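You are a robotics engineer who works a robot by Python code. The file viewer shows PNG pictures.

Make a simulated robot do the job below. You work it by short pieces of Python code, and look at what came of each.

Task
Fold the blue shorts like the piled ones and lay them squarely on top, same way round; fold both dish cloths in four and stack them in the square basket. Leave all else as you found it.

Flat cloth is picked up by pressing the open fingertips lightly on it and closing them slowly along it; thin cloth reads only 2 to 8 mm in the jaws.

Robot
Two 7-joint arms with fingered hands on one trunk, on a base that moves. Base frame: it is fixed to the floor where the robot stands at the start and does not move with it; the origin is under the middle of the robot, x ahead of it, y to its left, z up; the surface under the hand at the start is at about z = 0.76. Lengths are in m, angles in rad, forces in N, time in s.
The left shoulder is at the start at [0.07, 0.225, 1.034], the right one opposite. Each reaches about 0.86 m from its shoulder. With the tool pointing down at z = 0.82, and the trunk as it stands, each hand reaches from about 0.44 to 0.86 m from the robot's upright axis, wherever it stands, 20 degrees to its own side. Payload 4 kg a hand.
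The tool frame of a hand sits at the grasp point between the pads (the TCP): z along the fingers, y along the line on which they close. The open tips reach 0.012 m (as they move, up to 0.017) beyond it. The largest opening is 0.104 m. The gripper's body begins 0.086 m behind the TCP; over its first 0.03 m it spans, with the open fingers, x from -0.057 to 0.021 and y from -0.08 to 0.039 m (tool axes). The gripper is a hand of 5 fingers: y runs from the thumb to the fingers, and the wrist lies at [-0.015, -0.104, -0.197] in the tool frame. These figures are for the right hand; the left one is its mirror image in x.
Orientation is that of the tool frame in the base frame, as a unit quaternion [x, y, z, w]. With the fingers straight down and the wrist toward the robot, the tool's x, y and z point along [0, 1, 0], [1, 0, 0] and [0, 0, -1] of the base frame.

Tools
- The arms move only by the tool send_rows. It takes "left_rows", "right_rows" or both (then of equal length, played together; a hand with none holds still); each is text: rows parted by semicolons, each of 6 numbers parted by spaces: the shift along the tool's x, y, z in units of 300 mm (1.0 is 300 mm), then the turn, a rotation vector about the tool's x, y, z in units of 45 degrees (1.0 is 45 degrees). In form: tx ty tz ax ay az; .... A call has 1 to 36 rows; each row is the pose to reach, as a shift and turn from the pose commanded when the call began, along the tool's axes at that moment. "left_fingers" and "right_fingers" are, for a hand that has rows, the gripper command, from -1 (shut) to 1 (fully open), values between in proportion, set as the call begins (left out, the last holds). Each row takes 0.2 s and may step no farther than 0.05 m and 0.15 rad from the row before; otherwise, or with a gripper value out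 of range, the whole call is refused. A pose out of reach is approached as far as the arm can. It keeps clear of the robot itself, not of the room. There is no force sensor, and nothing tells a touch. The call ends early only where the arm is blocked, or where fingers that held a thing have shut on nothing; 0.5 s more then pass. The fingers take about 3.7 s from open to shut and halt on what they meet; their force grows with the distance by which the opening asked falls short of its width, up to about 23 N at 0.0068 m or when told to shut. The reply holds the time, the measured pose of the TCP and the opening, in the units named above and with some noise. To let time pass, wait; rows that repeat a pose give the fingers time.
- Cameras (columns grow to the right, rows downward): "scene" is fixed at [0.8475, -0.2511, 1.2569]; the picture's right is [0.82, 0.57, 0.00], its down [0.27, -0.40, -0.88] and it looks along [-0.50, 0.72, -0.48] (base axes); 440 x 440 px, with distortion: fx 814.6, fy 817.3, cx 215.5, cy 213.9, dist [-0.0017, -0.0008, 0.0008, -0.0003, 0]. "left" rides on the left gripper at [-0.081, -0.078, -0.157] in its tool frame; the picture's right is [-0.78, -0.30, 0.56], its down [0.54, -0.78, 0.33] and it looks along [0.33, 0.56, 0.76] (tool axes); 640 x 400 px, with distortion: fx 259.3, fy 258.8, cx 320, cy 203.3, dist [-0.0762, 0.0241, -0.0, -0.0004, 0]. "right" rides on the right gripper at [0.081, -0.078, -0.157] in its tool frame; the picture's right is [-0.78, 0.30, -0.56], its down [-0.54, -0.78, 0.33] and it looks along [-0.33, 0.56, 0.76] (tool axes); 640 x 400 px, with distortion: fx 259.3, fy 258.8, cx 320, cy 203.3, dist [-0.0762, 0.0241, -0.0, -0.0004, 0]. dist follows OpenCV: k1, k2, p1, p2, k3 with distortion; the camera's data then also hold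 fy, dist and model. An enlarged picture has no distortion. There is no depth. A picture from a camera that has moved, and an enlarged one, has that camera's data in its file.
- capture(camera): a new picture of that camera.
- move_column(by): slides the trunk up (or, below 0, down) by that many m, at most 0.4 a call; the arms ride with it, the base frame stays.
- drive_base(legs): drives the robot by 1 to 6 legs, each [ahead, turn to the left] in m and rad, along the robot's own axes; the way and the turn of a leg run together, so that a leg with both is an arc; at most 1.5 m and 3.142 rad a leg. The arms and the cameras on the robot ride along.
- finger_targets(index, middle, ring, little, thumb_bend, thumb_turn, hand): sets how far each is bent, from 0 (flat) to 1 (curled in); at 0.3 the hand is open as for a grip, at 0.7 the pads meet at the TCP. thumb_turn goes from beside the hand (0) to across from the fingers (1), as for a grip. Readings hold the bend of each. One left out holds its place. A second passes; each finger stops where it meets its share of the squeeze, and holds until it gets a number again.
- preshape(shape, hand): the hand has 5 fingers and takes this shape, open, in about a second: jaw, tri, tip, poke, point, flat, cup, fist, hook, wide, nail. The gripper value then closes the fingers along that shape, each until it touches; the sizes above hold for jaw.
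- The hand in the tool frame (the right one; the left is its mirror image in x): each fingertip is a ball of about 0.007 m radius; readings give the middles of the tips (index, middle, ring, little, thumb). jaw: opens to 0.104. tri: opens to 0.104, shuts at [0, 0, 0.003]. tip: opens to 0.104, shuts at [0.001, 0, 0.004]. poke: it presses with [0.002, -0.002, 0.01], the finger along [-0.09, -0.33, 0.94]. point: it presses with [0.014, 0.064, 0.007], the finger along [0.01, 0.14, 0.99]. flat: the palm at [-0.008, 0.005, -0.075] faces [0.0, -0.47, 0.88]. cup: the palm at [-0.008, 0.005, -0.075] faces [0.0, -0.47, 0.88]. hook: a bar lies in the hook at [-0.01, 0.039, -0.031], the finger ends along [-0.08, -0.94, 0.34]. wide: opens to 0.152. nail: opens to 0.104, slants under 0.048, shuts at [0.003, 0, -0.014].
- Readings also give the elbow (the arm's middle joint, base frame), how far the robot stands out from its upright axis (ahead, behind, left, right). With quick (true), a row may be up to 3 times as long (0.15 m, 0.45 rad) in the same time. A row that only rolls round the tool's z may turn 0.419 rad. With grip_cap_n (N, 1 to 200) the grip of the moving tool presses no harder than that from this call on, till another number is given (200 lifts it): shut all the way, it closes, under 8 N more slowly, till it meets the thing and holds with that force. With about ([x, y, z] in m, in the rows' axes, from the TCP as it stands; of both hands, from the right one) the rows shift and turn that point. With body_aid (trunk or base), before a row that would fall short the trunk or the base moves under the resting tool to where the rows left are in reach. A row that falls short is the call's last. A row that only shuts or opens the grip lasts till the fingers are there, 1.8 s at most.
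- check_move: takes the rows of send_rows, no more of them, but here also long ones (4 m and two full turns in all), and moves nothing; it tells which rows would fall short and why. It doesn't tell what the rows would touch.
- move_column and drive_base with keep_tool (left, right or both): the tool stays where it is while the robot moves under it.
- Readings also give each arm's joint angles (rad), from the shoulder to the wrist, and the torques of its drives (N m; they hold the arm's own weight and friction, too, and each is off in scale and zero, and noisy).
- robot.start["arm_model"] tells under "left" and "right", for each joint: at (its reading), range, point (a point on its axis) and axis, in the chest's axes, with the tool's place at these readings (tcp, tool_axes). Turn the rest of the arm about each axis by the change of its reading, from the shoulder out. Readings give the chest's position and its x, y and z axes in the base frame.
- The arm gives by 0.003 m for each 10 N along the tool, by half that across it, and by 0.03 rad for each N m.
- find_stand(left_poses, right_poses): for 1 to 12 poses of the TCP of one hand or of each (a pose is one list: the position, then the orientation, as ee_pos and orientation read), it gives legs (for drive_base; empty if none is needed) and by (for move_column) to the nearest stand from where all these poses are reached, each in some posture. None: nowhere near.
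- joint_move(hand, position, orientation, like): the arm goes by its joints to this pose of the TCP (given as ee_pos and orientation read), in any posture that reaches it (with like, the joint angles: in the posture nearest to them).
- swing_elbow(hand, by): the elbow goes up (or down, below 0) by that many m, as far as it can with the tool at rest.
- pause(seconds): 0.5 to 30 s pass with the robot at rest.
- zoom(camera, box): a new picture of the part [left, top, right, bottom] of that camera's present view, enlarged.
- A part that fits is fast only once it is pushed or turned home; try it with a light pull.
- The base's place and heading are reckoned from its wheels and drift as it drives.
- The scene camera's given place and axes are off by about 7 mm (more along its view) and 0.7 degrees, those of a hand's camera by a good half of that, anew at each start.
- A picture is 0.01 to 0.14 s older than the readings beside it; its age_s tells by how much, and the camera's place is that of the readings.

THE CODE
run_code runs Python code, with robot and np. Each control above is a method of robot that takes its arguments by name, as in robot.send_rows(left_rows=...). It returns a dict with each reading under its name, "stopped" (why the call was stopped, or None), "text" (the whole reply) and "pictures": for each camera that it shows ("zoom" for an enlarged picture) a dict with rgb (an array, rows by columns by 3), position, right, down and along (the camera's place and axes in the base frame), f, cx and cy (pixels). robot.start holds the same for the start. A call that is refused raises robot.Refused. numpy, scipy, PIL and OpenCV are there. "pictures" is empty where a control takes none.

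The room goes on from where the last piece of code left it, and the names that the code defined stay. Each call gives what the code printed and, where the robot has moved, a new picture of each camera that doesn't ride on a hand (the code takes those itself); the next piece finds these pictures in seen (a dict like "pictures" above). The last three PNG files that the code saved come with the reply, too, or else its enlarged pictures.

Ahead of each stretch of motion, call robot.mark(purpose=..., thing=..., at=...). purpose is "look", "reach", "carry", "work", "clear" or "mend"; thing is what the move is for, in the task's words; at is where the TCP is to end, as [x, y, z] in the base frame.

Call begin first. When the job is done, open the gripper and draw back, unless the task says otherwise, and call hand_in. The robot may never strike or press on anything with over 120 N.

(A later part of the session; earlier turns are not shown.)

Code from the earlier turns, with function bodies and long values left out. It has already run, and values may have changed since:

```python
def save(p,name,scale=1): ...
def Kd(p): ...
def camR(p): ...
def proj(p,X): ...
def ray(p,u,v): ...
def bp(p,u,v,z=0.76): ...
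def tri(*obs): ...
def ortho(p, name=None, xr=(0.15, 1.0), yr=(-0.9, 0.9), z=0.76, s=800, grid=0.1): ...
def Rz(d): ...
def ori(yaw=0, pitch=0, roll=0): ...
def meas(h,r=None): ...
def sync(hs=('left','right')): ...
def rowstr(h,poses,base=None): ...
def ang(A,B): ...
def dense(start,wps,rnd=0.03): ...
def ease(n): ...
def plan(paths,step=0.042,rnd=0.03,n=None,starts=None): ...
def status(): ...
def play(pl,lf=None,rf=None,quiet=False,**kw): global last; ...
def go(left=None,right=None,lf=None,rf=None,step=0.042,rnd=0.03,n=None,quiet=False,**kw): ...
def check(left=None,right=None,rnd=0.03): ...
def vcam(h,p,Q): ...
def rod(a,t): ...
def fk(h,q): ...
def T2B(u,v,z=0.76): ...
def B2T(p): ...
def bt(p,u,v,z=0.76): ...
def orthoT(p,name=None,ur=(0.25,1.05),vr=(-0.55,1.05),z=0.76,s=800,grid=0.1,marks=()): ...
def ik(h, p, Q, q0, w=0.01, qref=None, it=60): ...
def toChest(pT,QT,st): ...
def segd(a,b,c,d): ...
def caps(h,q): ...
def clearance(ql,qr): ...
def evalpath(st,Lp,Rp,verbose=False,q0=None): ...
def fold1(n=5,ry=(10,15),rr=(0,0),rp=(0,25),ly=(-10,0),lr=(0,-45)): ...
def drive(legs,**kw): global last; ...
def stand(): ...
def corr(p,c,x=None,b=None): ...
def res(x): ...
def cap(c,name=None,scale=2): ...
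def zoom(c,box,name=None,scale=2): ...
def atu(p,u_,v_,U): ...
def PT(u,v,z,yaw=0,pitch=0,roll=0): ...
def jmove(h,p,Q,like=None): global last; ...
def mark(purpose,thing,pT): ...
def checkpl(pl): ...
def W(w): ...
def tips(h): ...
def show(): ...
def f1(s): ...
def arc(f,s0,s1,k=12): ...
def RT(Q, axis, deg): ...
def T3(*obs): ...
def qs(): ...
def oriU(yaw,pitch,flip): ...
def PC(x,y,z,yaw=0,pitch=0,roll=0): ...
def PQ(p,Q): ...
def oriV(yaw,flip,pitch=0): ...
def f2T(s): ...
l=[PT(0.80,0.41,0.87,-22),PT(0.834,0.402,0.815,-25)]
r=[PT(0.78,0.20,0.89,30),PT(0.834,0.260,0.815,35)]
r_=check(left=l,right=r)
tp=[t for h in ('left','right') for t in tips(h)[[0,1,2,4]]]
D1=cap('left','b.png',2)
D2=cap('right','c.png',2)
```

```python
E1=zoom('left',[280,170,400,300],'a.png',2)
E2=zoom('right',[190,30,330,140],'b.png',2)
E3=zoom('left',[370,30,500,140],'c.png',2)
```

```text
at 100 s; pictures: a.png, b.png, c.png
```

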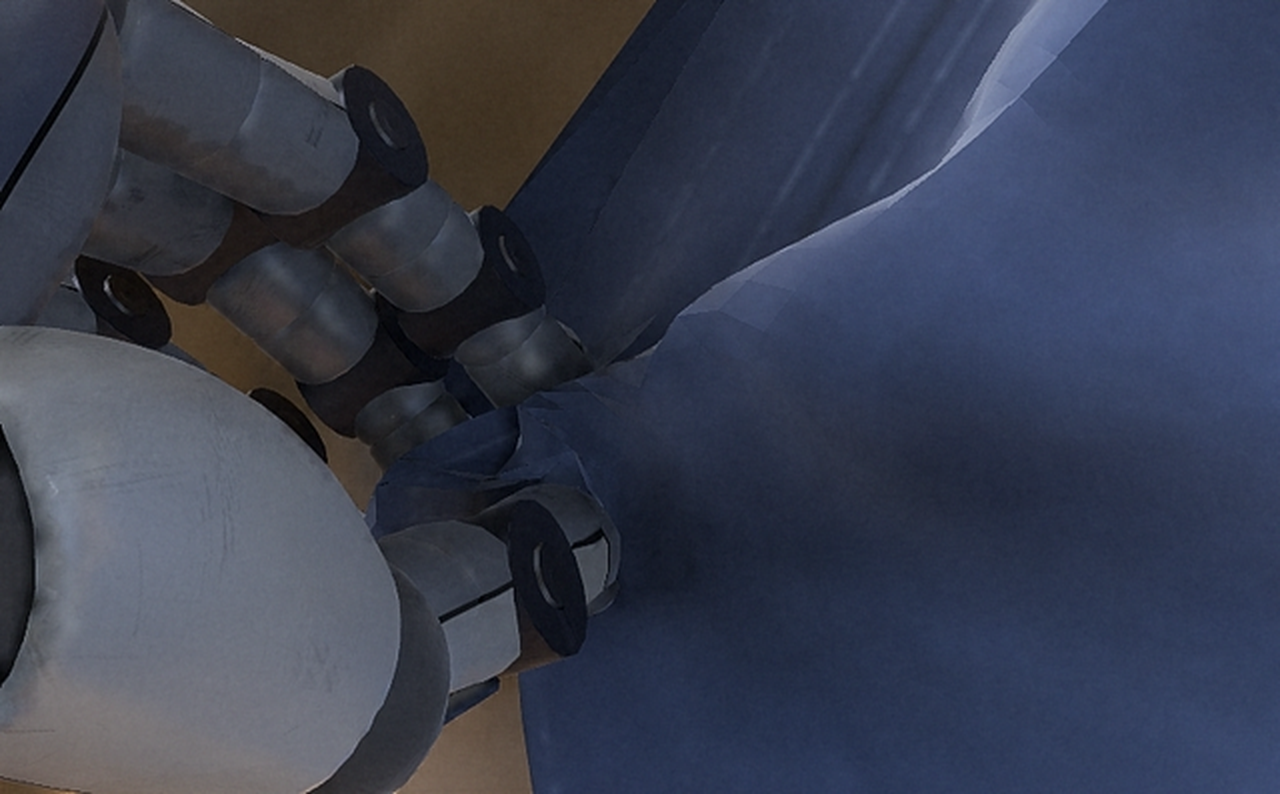

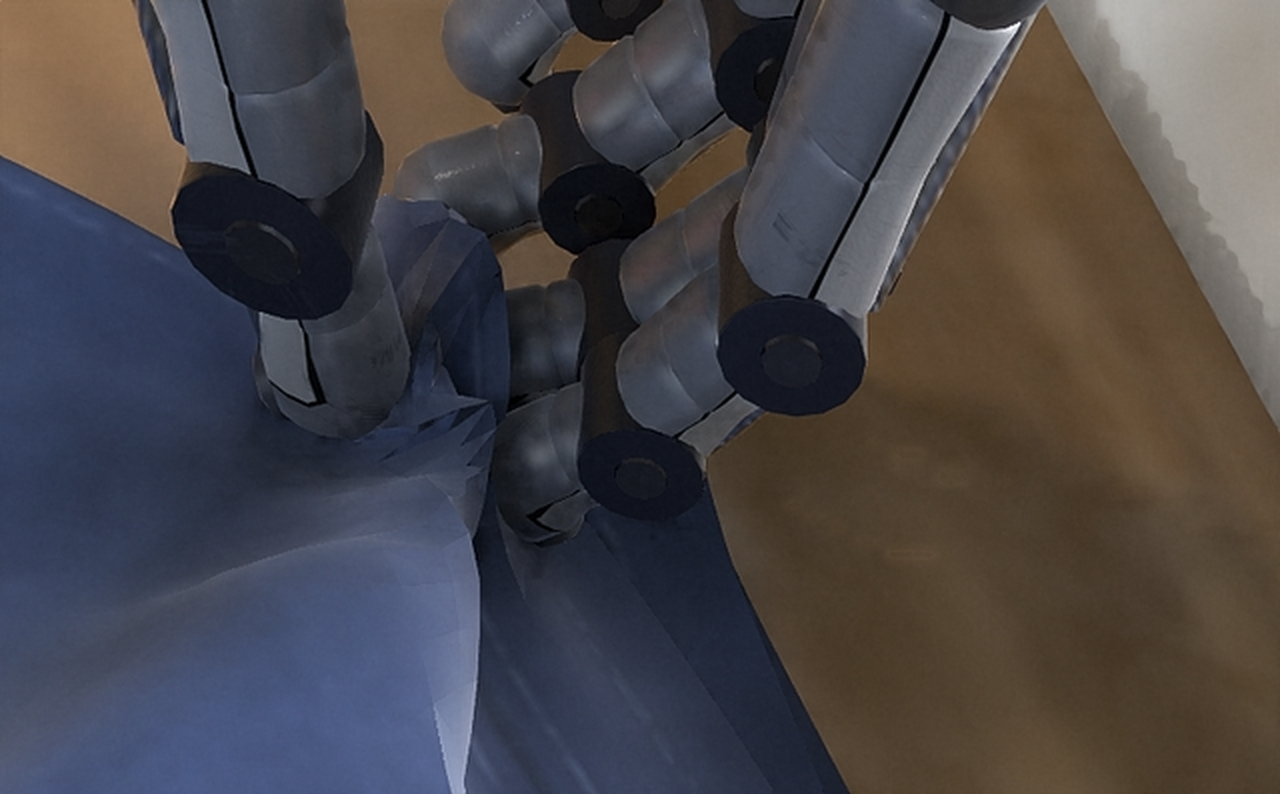

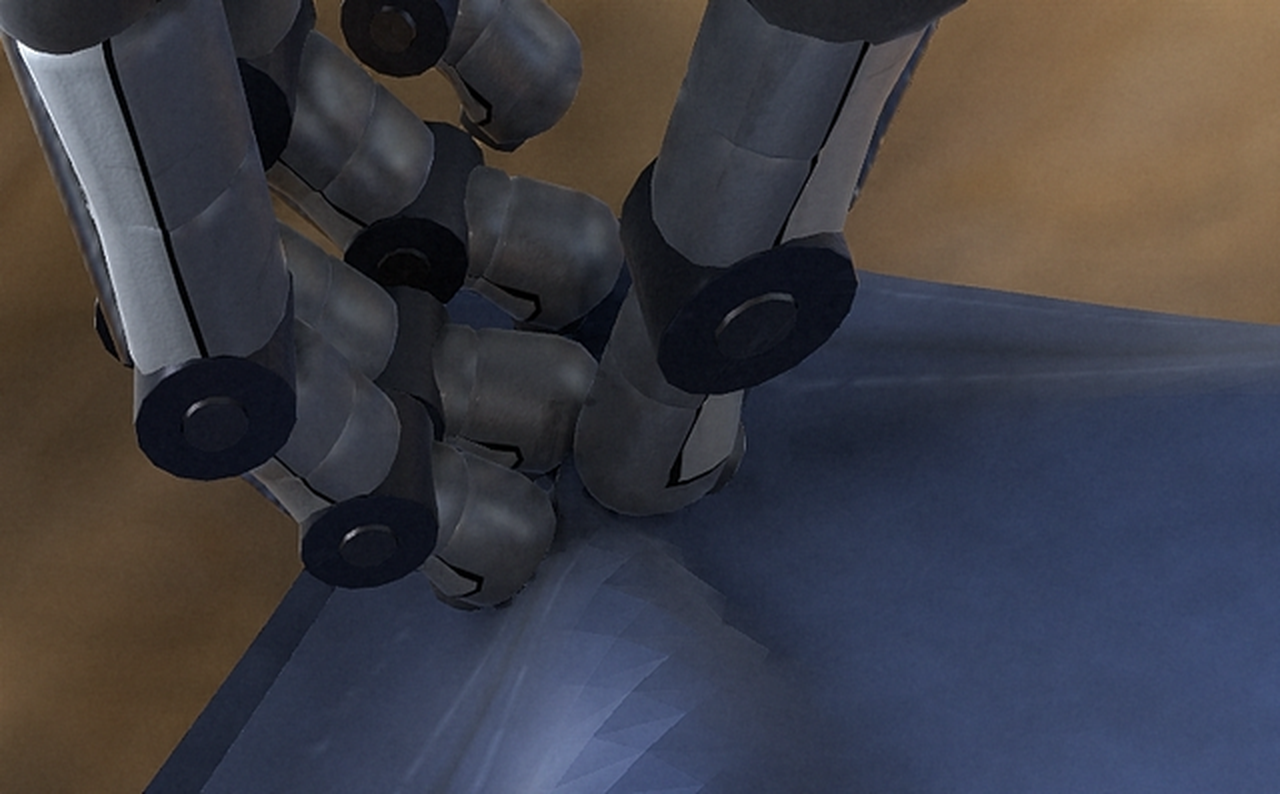

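```python
mark('mend','blue shorts',(0.842,0.40,0.80))
go(left=[PT(0.824,0.404,0.783,-25,1)],right=[PT(0.823,0.253,0.783,35,1)],n=5,lf=W(0.052),rf=W(0.042),grip_cap_n=200,quiet=True)
l=[PT(0.83,0.403,0.81,-25,1),PT(0.842,0.402,0.812,-25,1)]; r=[PT(0.83,0.245,0.81,50,1),PT(0.84,0.24,0.812,75,1)]
check(left=l,right=r)
go(left=l,right=r)
D1=cap('left','a.png',2); D2=cap('right','b.png',2)
tp=[t for h in ('left','right') for t in tips(h)[[0,1,2,4]]]
orthoT(D2,'c.png',(0.75,0.92),(0.19,0.47),0.766,4000,0.02,marks=tp)
```

```text
every row is in reach
left fingertips at the last pose, as now bent (base frame): [[0.796, 0.513, 0.809], [0.802, 0.529, 0.81], [0.807, 0.544, 0.812], [0.815, 0.559, 0.825], [0.744, 0.535, 0.81]]
right fingertips at the last pose, as now bent (base frame): [[0.789, 0.382, 0.81], [0.806, 0.389, 0.809], [0.822, 0.388, 0.812], [0.837, 0.388, 0.824], [0.79, 0.361, 0.815]]
left [0.7695 0.5279 0.8125] err mm [-0.2  0.5  0.5] ang 0.003 w 0.0502 q [1.429, 0.293, -1.309, 0.815, 1.492, -0.995, -0.284] elb [0.36, 0.566, 0.993]
right [0.7927 0.3666 0.8117] err mm [-0.1 -0.5 -0.3] ang 0.004 w 0.0422 q [1.466, 0.379, -1.44, 1.002, 1.728, -0.993, -0.478] elb [0.629, -0.004, 1.003]
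t 103.3 base [0.1407, 0.1263, 0.453] chest [0.142, 0.1247, 1.0329] stopped None
at 103 s; pictures: scene, a.png, b.png, c.png
```

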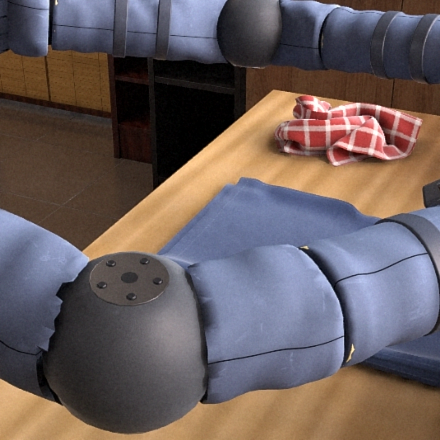

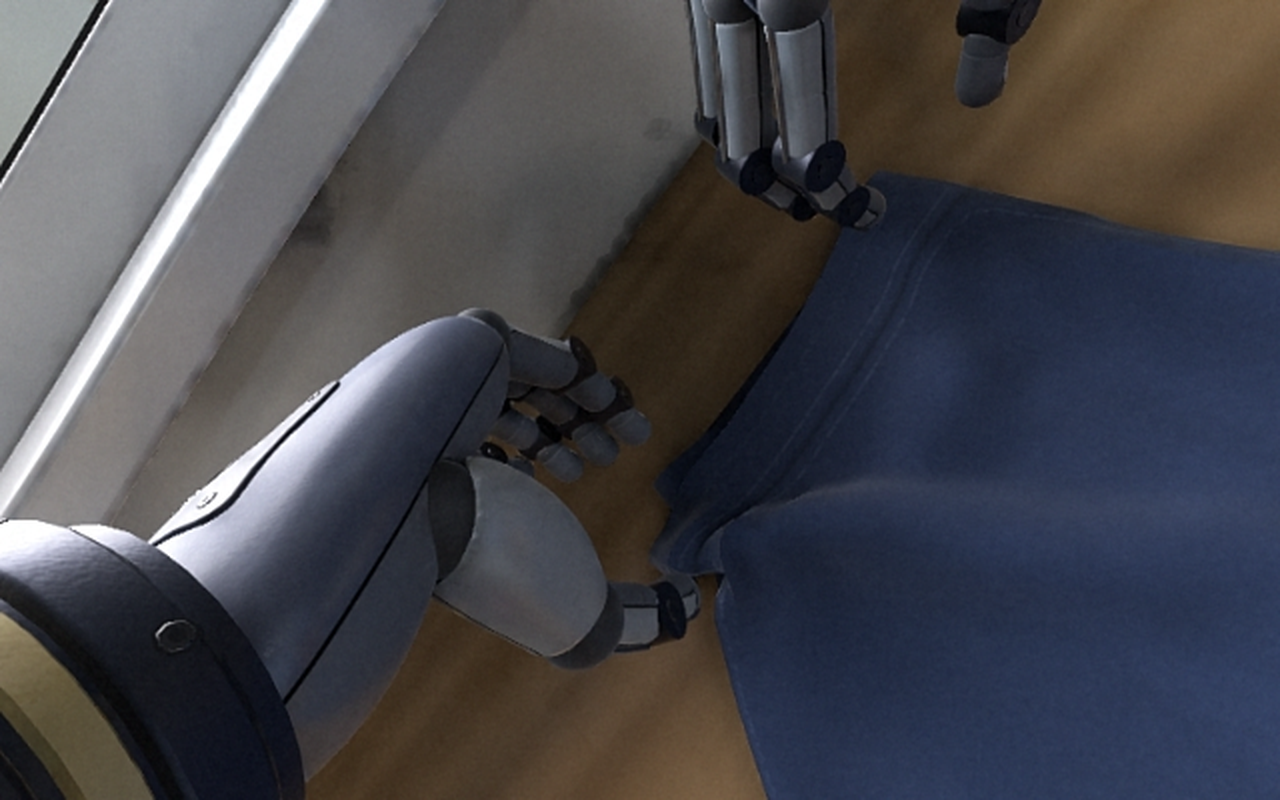

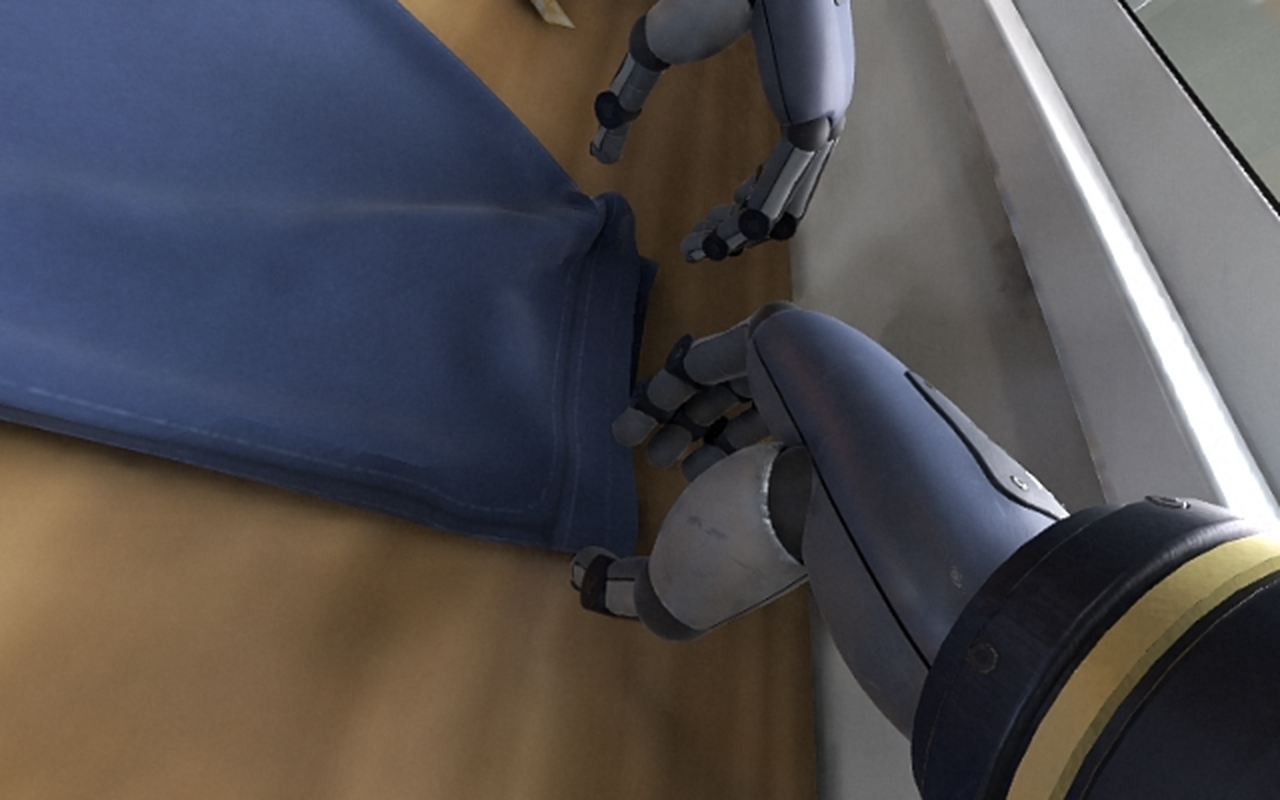

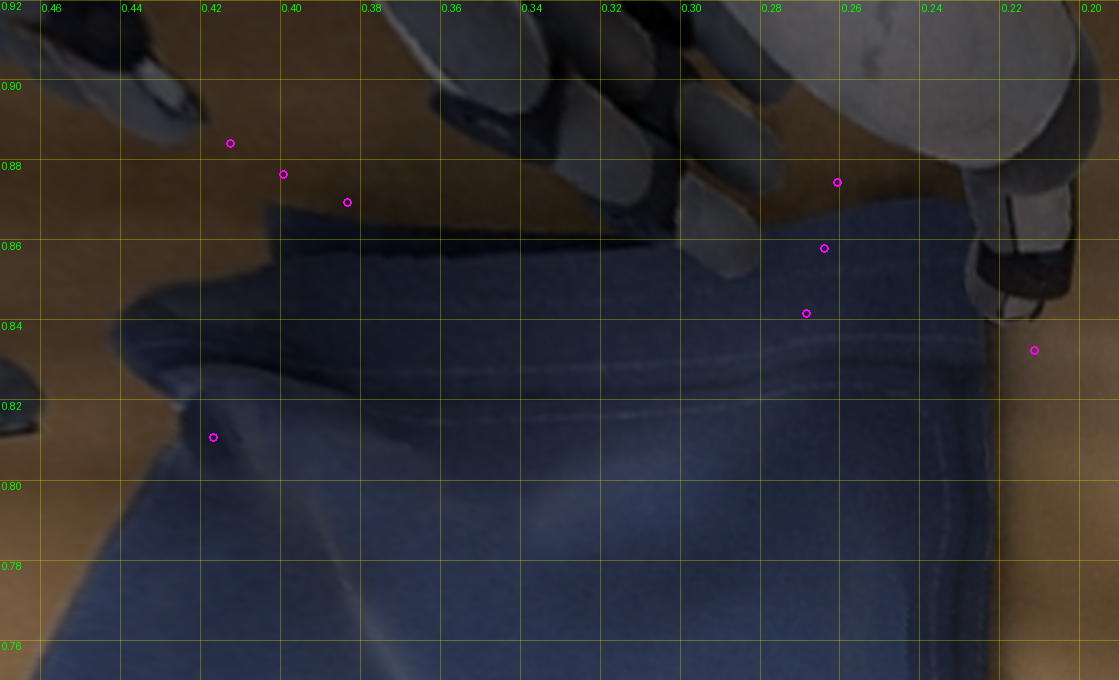

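```python
go(left=[PT(0.835,0.389,0.80,-25,-2),PT(0.835,0.389,0.7722,-25,-2)],right=[PT(0.838,0.238,0.7722,75,4)],step=0.014,rnd=0.01)
show()
E2=zoom('right',[250,50,400,200],'a.png',1.5)
mark('work','blue shorts',(0.818,0.397,0.772))
go(left=[PT(0.817,0.397,0.7728,-25,-1)],right=[PT(0.838,0.238,0.7728,75,3)],n=10,lf=-1,rf=-1)
show()
E2=zoom('right',[250,50,400,200],'b.png',2); E3=zoom('left',[380,10,530,140],'c.png',2)
```

```text
left [0.7644 0.5134 0.7753] err mm [-0.4 -0.1  3.1] ang 0.008 w 0.0502 q [1.384, 0.265, -1.332, 0.81, 1.459, -0.981, -0.257] elb [0.364, 0.558, 0.977]
right [0.7912 0.3653 0.7744] err mm [0.1 0.5 2.2] ang 0.003 w 0.0423 q [1.396, 0.412, -1.456, 1.035, 1.745, -0.876, -0.522] elb [0.628, -0.016, 0.98]
t 104.8 base [0.1407, 0.1263, 0.453] chest [0.1412, 0.1245, 1.0318] stopped None
left T [0.8346 0.389  0.7753] w 0.0502 bend [0.5, 0.5, 0.5, 0.5, 0.52, 1.0] tq [17.92, 0.95, 3.84, 2.13, 0.02, 0.33, 0.08]
   tips [[-0.0058, 0.0329, 0.004], [0.0106, 0.0329, 0.0029], [0.0268, 0.034, 0.0003], [0.0428, 0.0357, -0.0122], [-0.0005, -0.0345, 0.0037]]
   tipz [0.7634 0.7645 0.7671 0.7795 0.7655]
right T [0.8382 0.2385 0.7744] w 0.0423 bend [0.54, 0.54, 0.54, 0.54, 0.53, 1.0] tq [23.74, -0.3, 6.46, 0.64, 0.04, 0.4, 0.05]
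   tips [[0.0058, 0.0282, 0.0041], [-0.011, 0.0281, 0.0041], [-0.0279, 0.0294, 0.0003], [-0.0421, 0.0298, -0.0121], [-0.0001, -0.0292, 0.0026]]
   tipz [0.7653 0.7653 0.7692 0.7816 0.7627]
left [0.7457 0.517  0.7764] err mm [-0.  -1.6  3.6] ang 0.005 w 0.0043 q [1.379, 0.36, -1.365, 0.96, 1.459, -0.958, -0.19] elb [0.343, 0.5811, 0.976]
right [0.7903 0.3656 0.7762] err mm [-0.8  0.8  3.4] ang 0.006 w 0.0051 q [1.403, 0.401, -1.459, 1.025, 1.744, -0.894, -0.517] elb [0.628, -0.012, 0.982]
t 107.3 base [0.1406, 0.1263, 0.453] chest [0.1409, 0.124, 1.0321] stopped None
left T [0.8167 0.3954 0.7764] w 0.0043 bend [0.59, 0.66, 0.71, 0.72, 0.7, 1.0] tq [16.56, 2.45, 3.67, 0.64, -0.33, 0.07, -0.1]
   tips [[-0.0066, 0.0203, 0.0051], [0.0109, 0.0108, 0.0049], [0.0281, 0.0006, 0.0008], [0.0425, 0.0025, -0.0114], [-0.0005, -0.0085, 0.0046]]
   tipz [0.764  0.7643 0.7685 0.7807 0.7649]
right T [0.8373 0.2389 0.7762] w 0.0051 bend [0.59, 0.64, 0.71, 0.71, 0.7, 1.0] tq [22.17, -0.4, 4.68, -0.63, -0.28, 0.03, -0.03]
   tips [[0.0059, 0.0215, 0.004], [-0.0114, 0.0143, 0.0052], [-0.0277, 0.0036, -0.0006], [-0.0433, 0.0046, -0.0112], [-0.0003, -0.0039, 0.0027]]
   tipz [0.7665 0.7648 0.77   0.7806 0.7663]
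at 108 s; pictures: scene, a.png, b.png, c.png
```

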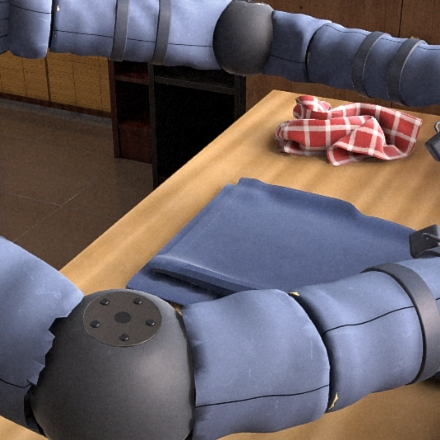

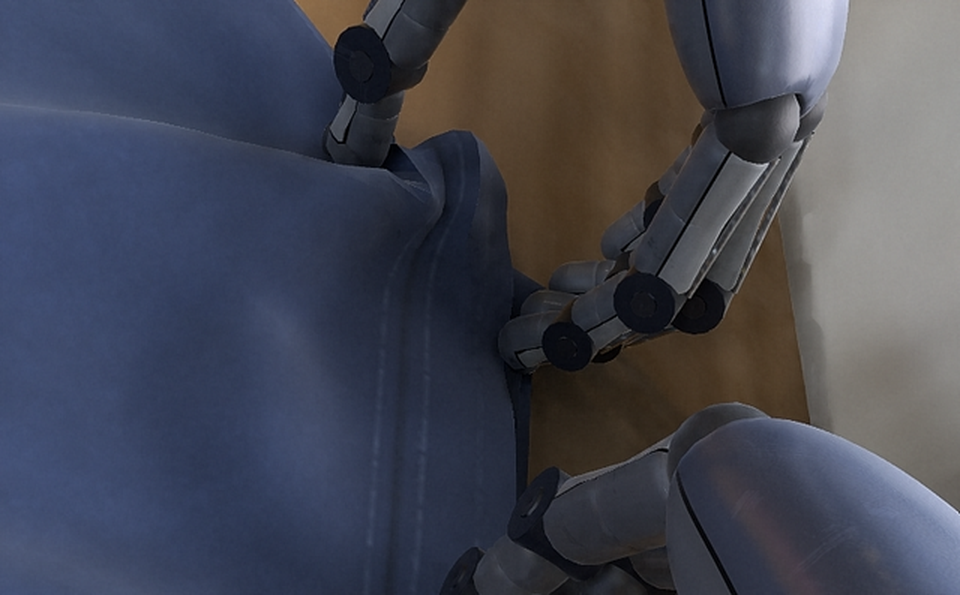

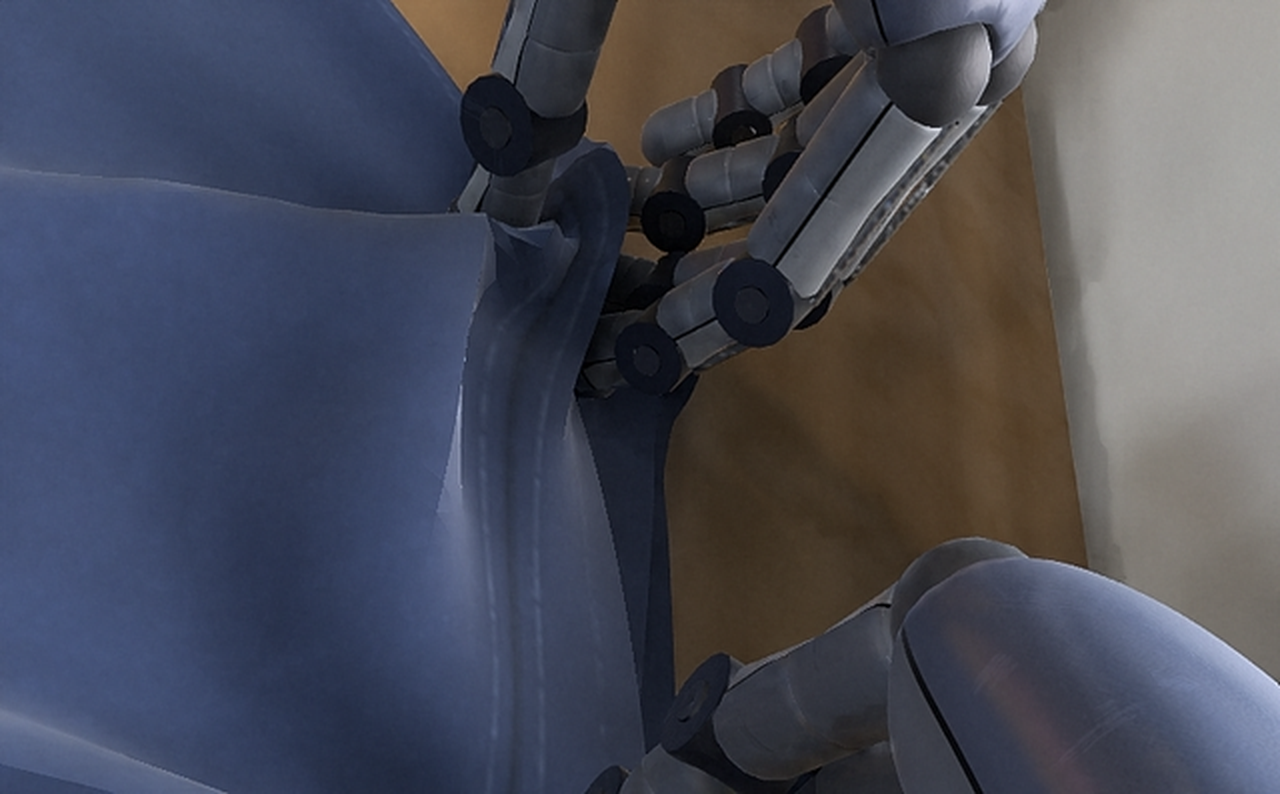

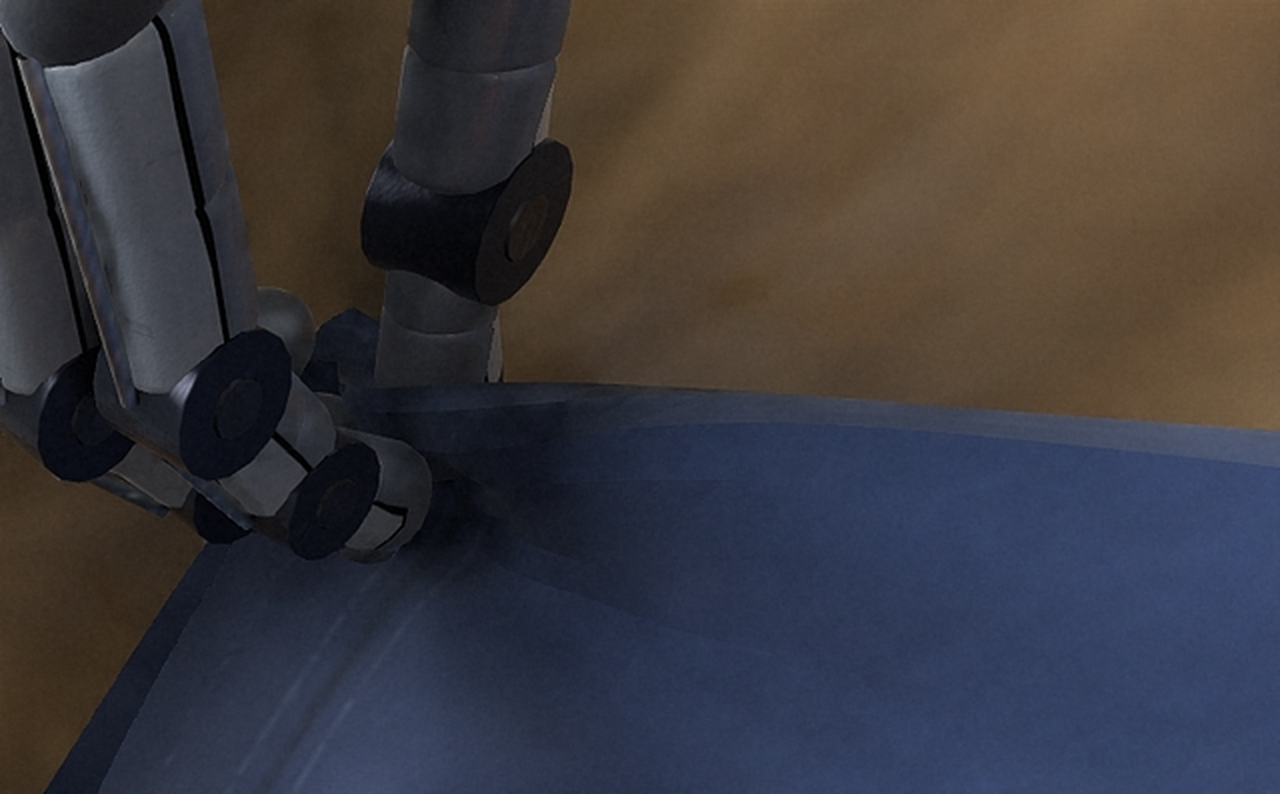

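```python
go(left=[PT(0.817,0.397,0.781,-25,-1)],right=[PT(0.838,0.238,0.781,75,3)],n=4,quiet=True)
go(left=[PT(0.81,0.397,0.825,-25,0)],right=[PQ([0.828,0.238,0.825],oriV(75,10,2))],step=0.02)
show()
D1=cap('left','a.png',2); E2=zoom('right',[250,30,420,230],'b.png',2); D2=cap('right','c.png',2)
```

```text
left [0.7385 0.5178 0.8255] err mm [-0.3  0.3  0.5] ang 0.003 w 0.0048 q [1.442, 0.41, -1.333, 1.058, 1.452, -1.028, -0.129] elb [0.334, 0.595, 0.995]
right [0.7811 0.3637 0.8247] err mm [-0.1  0.5 -0.3] ang 0.007 w 0.0022 q [1.524, 0.494, -1.545, 1.285, 1.566, -0.822, -0.3] elb [0.633, -0.041, 1.017]
t 110.3 base [0.1407, 0.1263, 0.453] chest [0.142, 0.125, 1.0307] stopped None
left T [0.8097 0.3973 0.8255] w 0.0048 bend [0.64, 0.66, 0.7, 0.7, 0.7, 1.0] tq [19.97, 1.04, 5.47, 0.61, -0.06, 0.51, -0.01]
   tips [[-0.0062, 0.0147, 0.0026], [0.0109, 0.0108, 0.0049], [0.0282, 0.008, 0.0004], [0.0425, 0.0096, -0.0117], [-0.0013, -0.0041, 0.0017]]
   tipz [0.8159 0.8136 0.8182 0.8303 0.8168]
right T [0.828  0.2385 0.8247] w 0.0022 bend [0.63, 0.63, 0.7, 0.7, 0.7, 1.0] tq [26.63, 0.24, 8.84, -0.71, -0.15, 0.68, 0.1]
   tips [[0.0046, 0.0162, 0.0041], [-0.0123, 0.0137, 0.006], [-0.028, 0.0084, 0.0002], [-0.0423, 0.0095, -0.0119], [-0.001, 0.0013, 0.0024]]
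   tipz [0.8142 0.8149 0.8227 0.8371 0.8156]
at 110 s; pictures: scene, a.png, b.png, c.png
```

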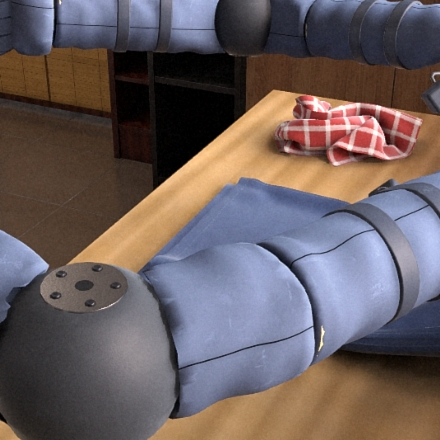

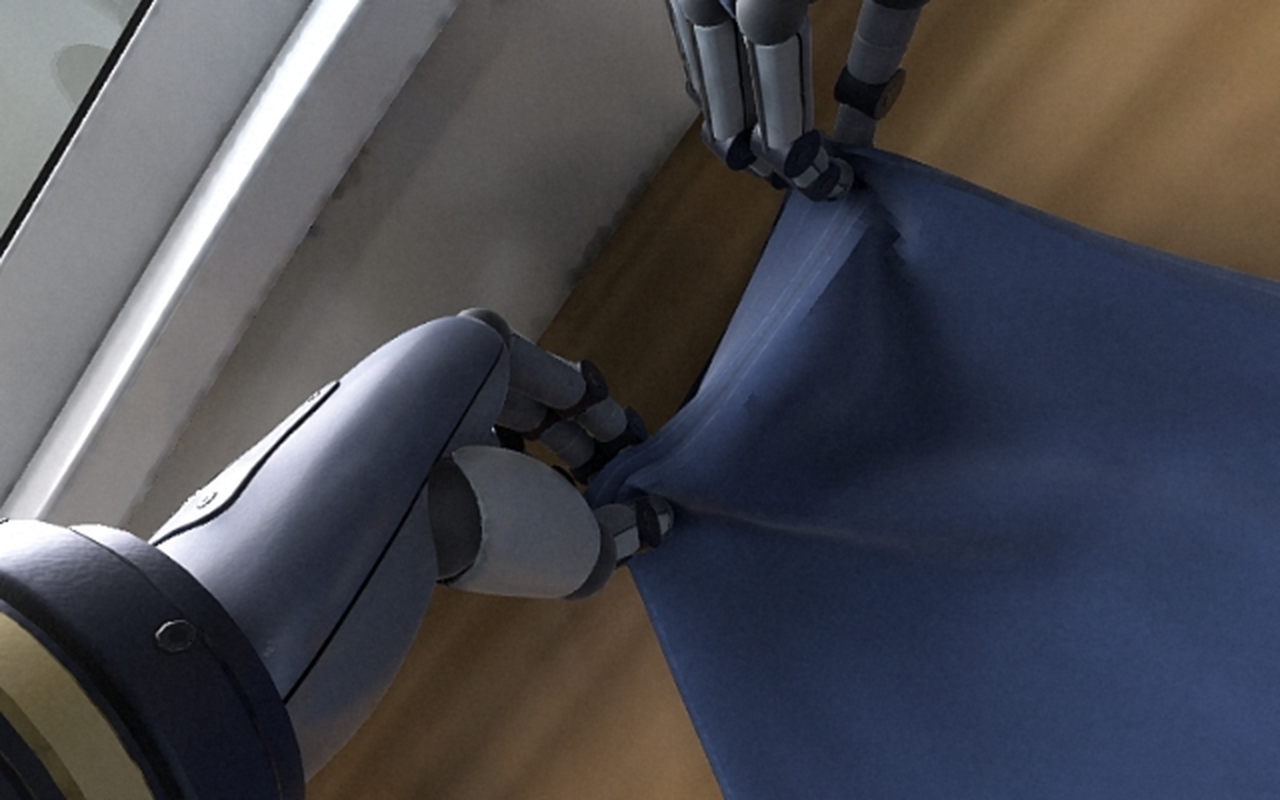

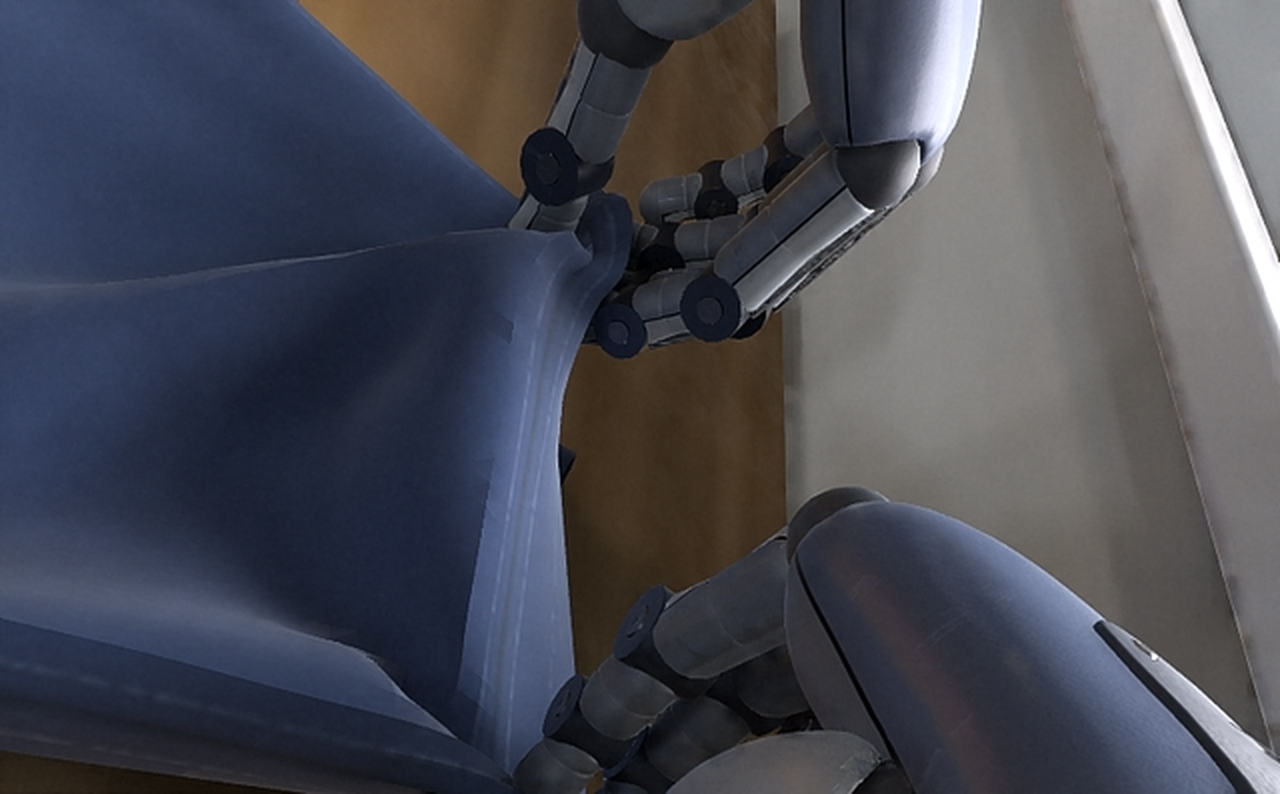

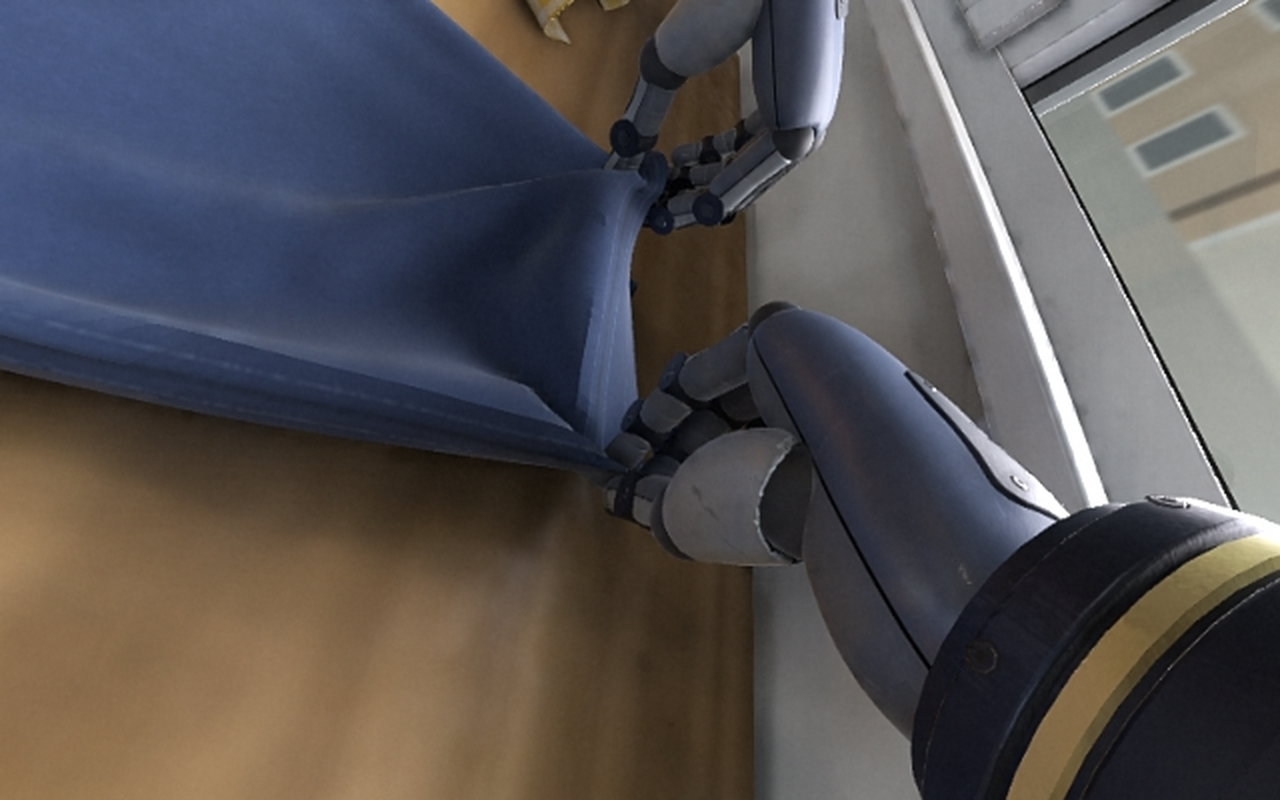

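```python
def f2T(s):
    a=np.pi*s; k=np.clip((s-0.1)/0.4,0,1)
    RL=0.208-0.008*k; RR=0.228-0.012*k
    fl=45*np.clip((s-0.35)/0.65,0,1); fr=10+65*np.clip((s-0.1)/0.8,0,1)
    return ([0.607+RL*np.cos(a),0.397,0.774+0.04*s+0.165*np.sin(a)],oriV(-25,fl)),([0.607+RR*np.cos(a),0.238,0.774+0.04*s+0.172*np.sin(a)],oriV(75,fr,2))
def f2(s):
    l,r=f2T(s); return PQ(*l),PQ(*r)
s0=stand(); hd=np.radians(s0[2])
for st,ss in [(s0,(0.1,0.3,0.5,0.56))]+[((s0[0]-d*np.cos(hd),s0[1]-d*np.sin(hd),s0[2],0),(0.5,0.56,0.7,0.85,1.0)) for d in (0.2,0.26)]:
    o=[f2T(s) for s in ss]
    print(st); evalpath(st,[a for a,b in o],[b for a,b in o],True,qs())
l,r=arc(f2,0.1,0.54); check(left=l,right=r,rnd=0)
```

```text
(np.float64(0.1596), np.float64(0.1015), np.float64(17.05), np.float64(-0.0028))
[ 1.41  0.42 -1.27  1.09  1.4  -1.07 -0.11] [ 1.45  0.5  -1.41  1.31  1.46 -0.9  -0.27] 0.000 0.000 clr 0.100 0.316
[ 1.53  0.63 -1.24  1.48  1.44 -1.23  0.1 ] [ 1.59  0.62 -1.41  1.86  1.06 -1.04  0.19] 0.000 0.000 clr 0.098 0.257
[ 1.52  1.   -1.15  2.07  1.39 -1.17  0.35] [ 1.8   0.52 -1.52  2.34  0.75 -1.38  0.66] 0.000 0.000 clr 0.091 0.106
[ 1.49  1.13 -1.12  2.25  1.36 -1.11  0.4 ] [ 1.99  0.4  -1.67  2.44  0.71 -1.46  0.9 ] 0.000 0.000 clr 0.090 0.062
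(np.float64(-0.03160984988344584), np.float64(0.04285877467557391), np.float64(17.05), 0)
[ 1.56  0.57 -1.19  1.18  1.47 -1.1  -0.18] [ 1.68  0.44 -1.51  1.65  0.81 -0.93  0.2 ] 0.000 0.000 clr 0.091 0.292
[ 1.49  0.72 -1.16  1.45  1.41 -1.04 -0.07] [ 1.61  0.45 -1.46  1.83  0.63 -1.08  0.28] 0.000 0.000 clr 0.090 0.258
[ 1.32  1.03 -1.1   1.91  1.24 -0.84  0.12] [ 1.51  0.38 -1.53  2.13  0.25 -1.38  0.44] 0.000 0.000 clr 0.087 0.157
[ 1.01  1.28 -1.08  2.19  0.81 -0.5   0.4 ] [ 1.03  0.25 -1.5   2.22 -0.36 -1.55  0.15] 0.000 0.000 clr 0.084 0.080
[ 0.34  1.26 -0.71  2.2  -0.13 -0.26  0.98] [ 0.62  0.25 -1.44  2.12 -0.76 -1.33  0.04] 0.000 0.000 clr 0.085 0.055
(np.float64(-0.08897280484847958), np.float64(0.02526640707824608), np.float64(17.05), 0)
[ 1.6   0.35 -1.14  0.72  1.51 -1.1  -0.46] [ 1.66  0.35 -1.5   1.38  0.91 -0.81  0.01] 0.000 0.000 clr 0.091 0.307
[ 1.51  0.55 -1.11  1.11  1.43 -1.05 -0.28] [ 1.59  0.38 -1.43  1.59  0.68 -0.94  0.14] 0.000 0.000 clr 0.090 0.294
[ 1.32  0.88 -1.07  1.66  1.29 -0.85 -0.05] [ 1.45  0.37 -1.46  1.94  0.25 -1.21  0.32] 0.000 0.000 clr 0.087 0.217
[ 1.03  1.12 -1.04  1.97  0.98 -0.52  0.16] [ 1.14  0.3  -1.5   2.07 -0.26 -1.39  0.25] 0.000 0.000 clr 0.084 0.140
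[ 0.53  1.12 -0.79  2.    0.36 -0.23  0.48] [ 0.81  0.28 -1.47  1.99 -0.63 -1.27  0.18] 0.000 0.000 clr 0.085 0.115
every row is in reach
left fingertips at the last pose, as now bent (base frame): [[0.526, 0.472, 0.959], [0.527, 0.49, 0.958], [0.528, 0.507, 0.964], [0.53, 0.521, 0.977], [0.509, 0.483, 0.956]]
right fingertips at the last pose, as now bent (base frame): [[0.535, 0.342, 0.963], [0.549, 0.338, 0.973], [0.556, 0.328, 0.987], [0.557, 0.327, 1.006], [0.538, 0.326, 0.966]]
at 110 s; pictures: scene
```

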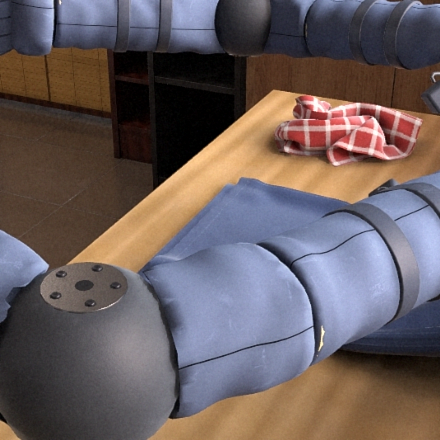

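```python
va=corr(vcam('left',*PT(0.45,0.40,0.925,75,-55)),'left'); vb=corr(vcam('left',*PT(0.418,0.512,0.815,80,-65)),'left')
print(T3((va,275.5,331),(vb,256.5,317)))
for z in (0,0.3,0.5,0.7): print(z,bt(va,275.5,331,z),bt(vb,256.5,317,z),bt(va,331,360,z),bt(va,225,395,z))
mark('work','blue shorts',(0.40,0.32,0.81))
l,r=arc(f2,0.1,0.5)
go(left=l,right=r,rnd=0,step=0.035)
D1=cap('left','a.png',2); D2=cap('right','b.png',2)
```

```text
(array([-0.8685, -0.1116,  0.008 ]), np.float64(0.0068))
0 [-0.8693 -0.1168  0.    ] [-0.8907 -0.1175  0.    ] [-0.8702 -0.5726  0.    ] [-1.9033 -0.2379  0.    ]
0.3 [-0.4741  0.0433  0.3   ] [-0.4466  0.11    0.3   ] [-0.4747 -0.2857  0.3   ] [-1.2204 -0.0441  0.3   ]
0.5 [-0.2106  0.15    0.5   ] [-0.1504  0.2617  0.5   ] [-0.2111 -0.0944  0.5   ] [-0.7651  0.0851  0.5   ]
0.7 [0.0529 0.2568 0.7   ] [0.1457 0.4134 0.7   ] [0.0526 0.0969 0.7   ] [-0.3098  0.2143  0.7   ]
left [0.5372 0.4863 0.959 ] err mm [-1.1  0.2 -0. ] ang 0.003 w 0.0046 q [1.573, 1.016, -1.218, 2.08, 1.401, -1.138, 0.36] elb [0.159, 0.684, 1.04]
right [0.5629 0.3288 0.9661] err mm [ 0.  -0.2  0.1] ang 0.004 w 0.002 q [1.841, 0.517, -1.559, 2.337, 0.75, -1.354, 0.691] elb [0.624, -0.053, 1.112]
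t 112.8 base [0.1407, 0.1263, 0.453] chest [0.1419, 0.1249, 1.0322] stopped None
at 113 s; pictures: scene, a.png, b.png
```

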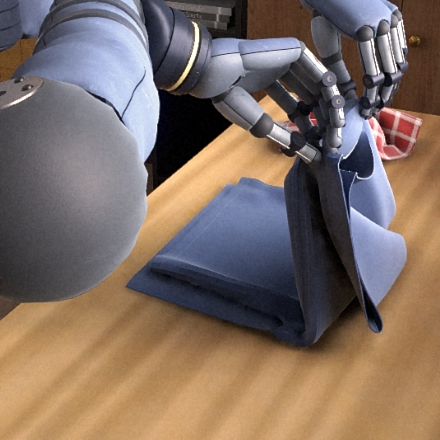

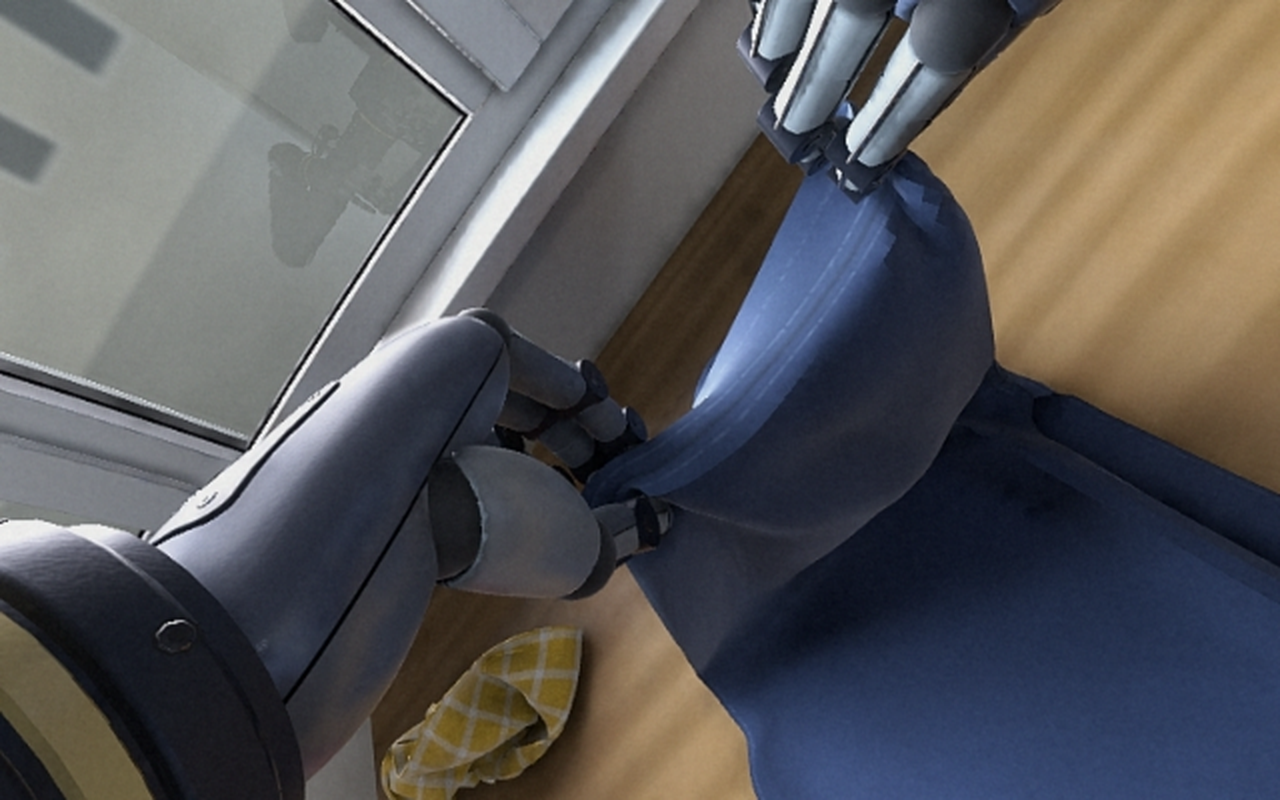

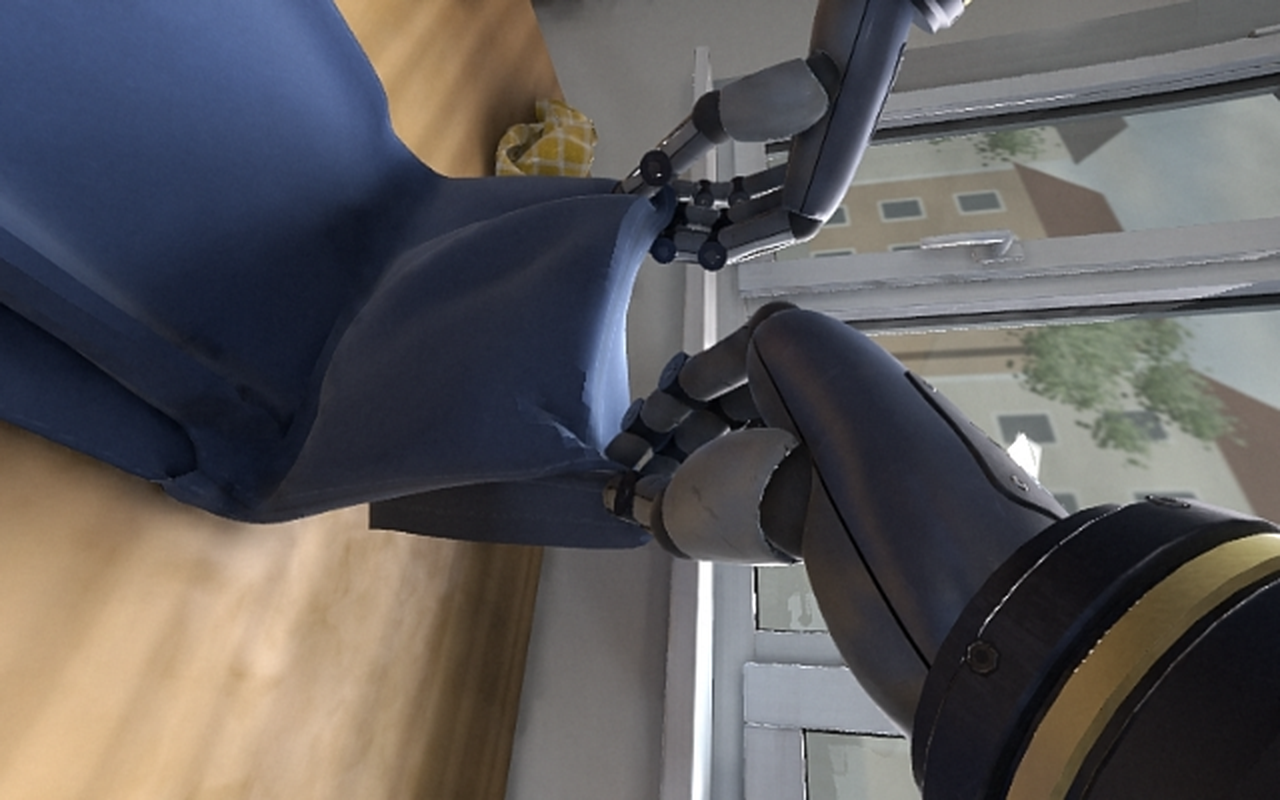

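```python
E1=zoom('scene',[220,100,440,360],'a.png',2.2)
```

```text
at 113 s; pictures: a.png
```

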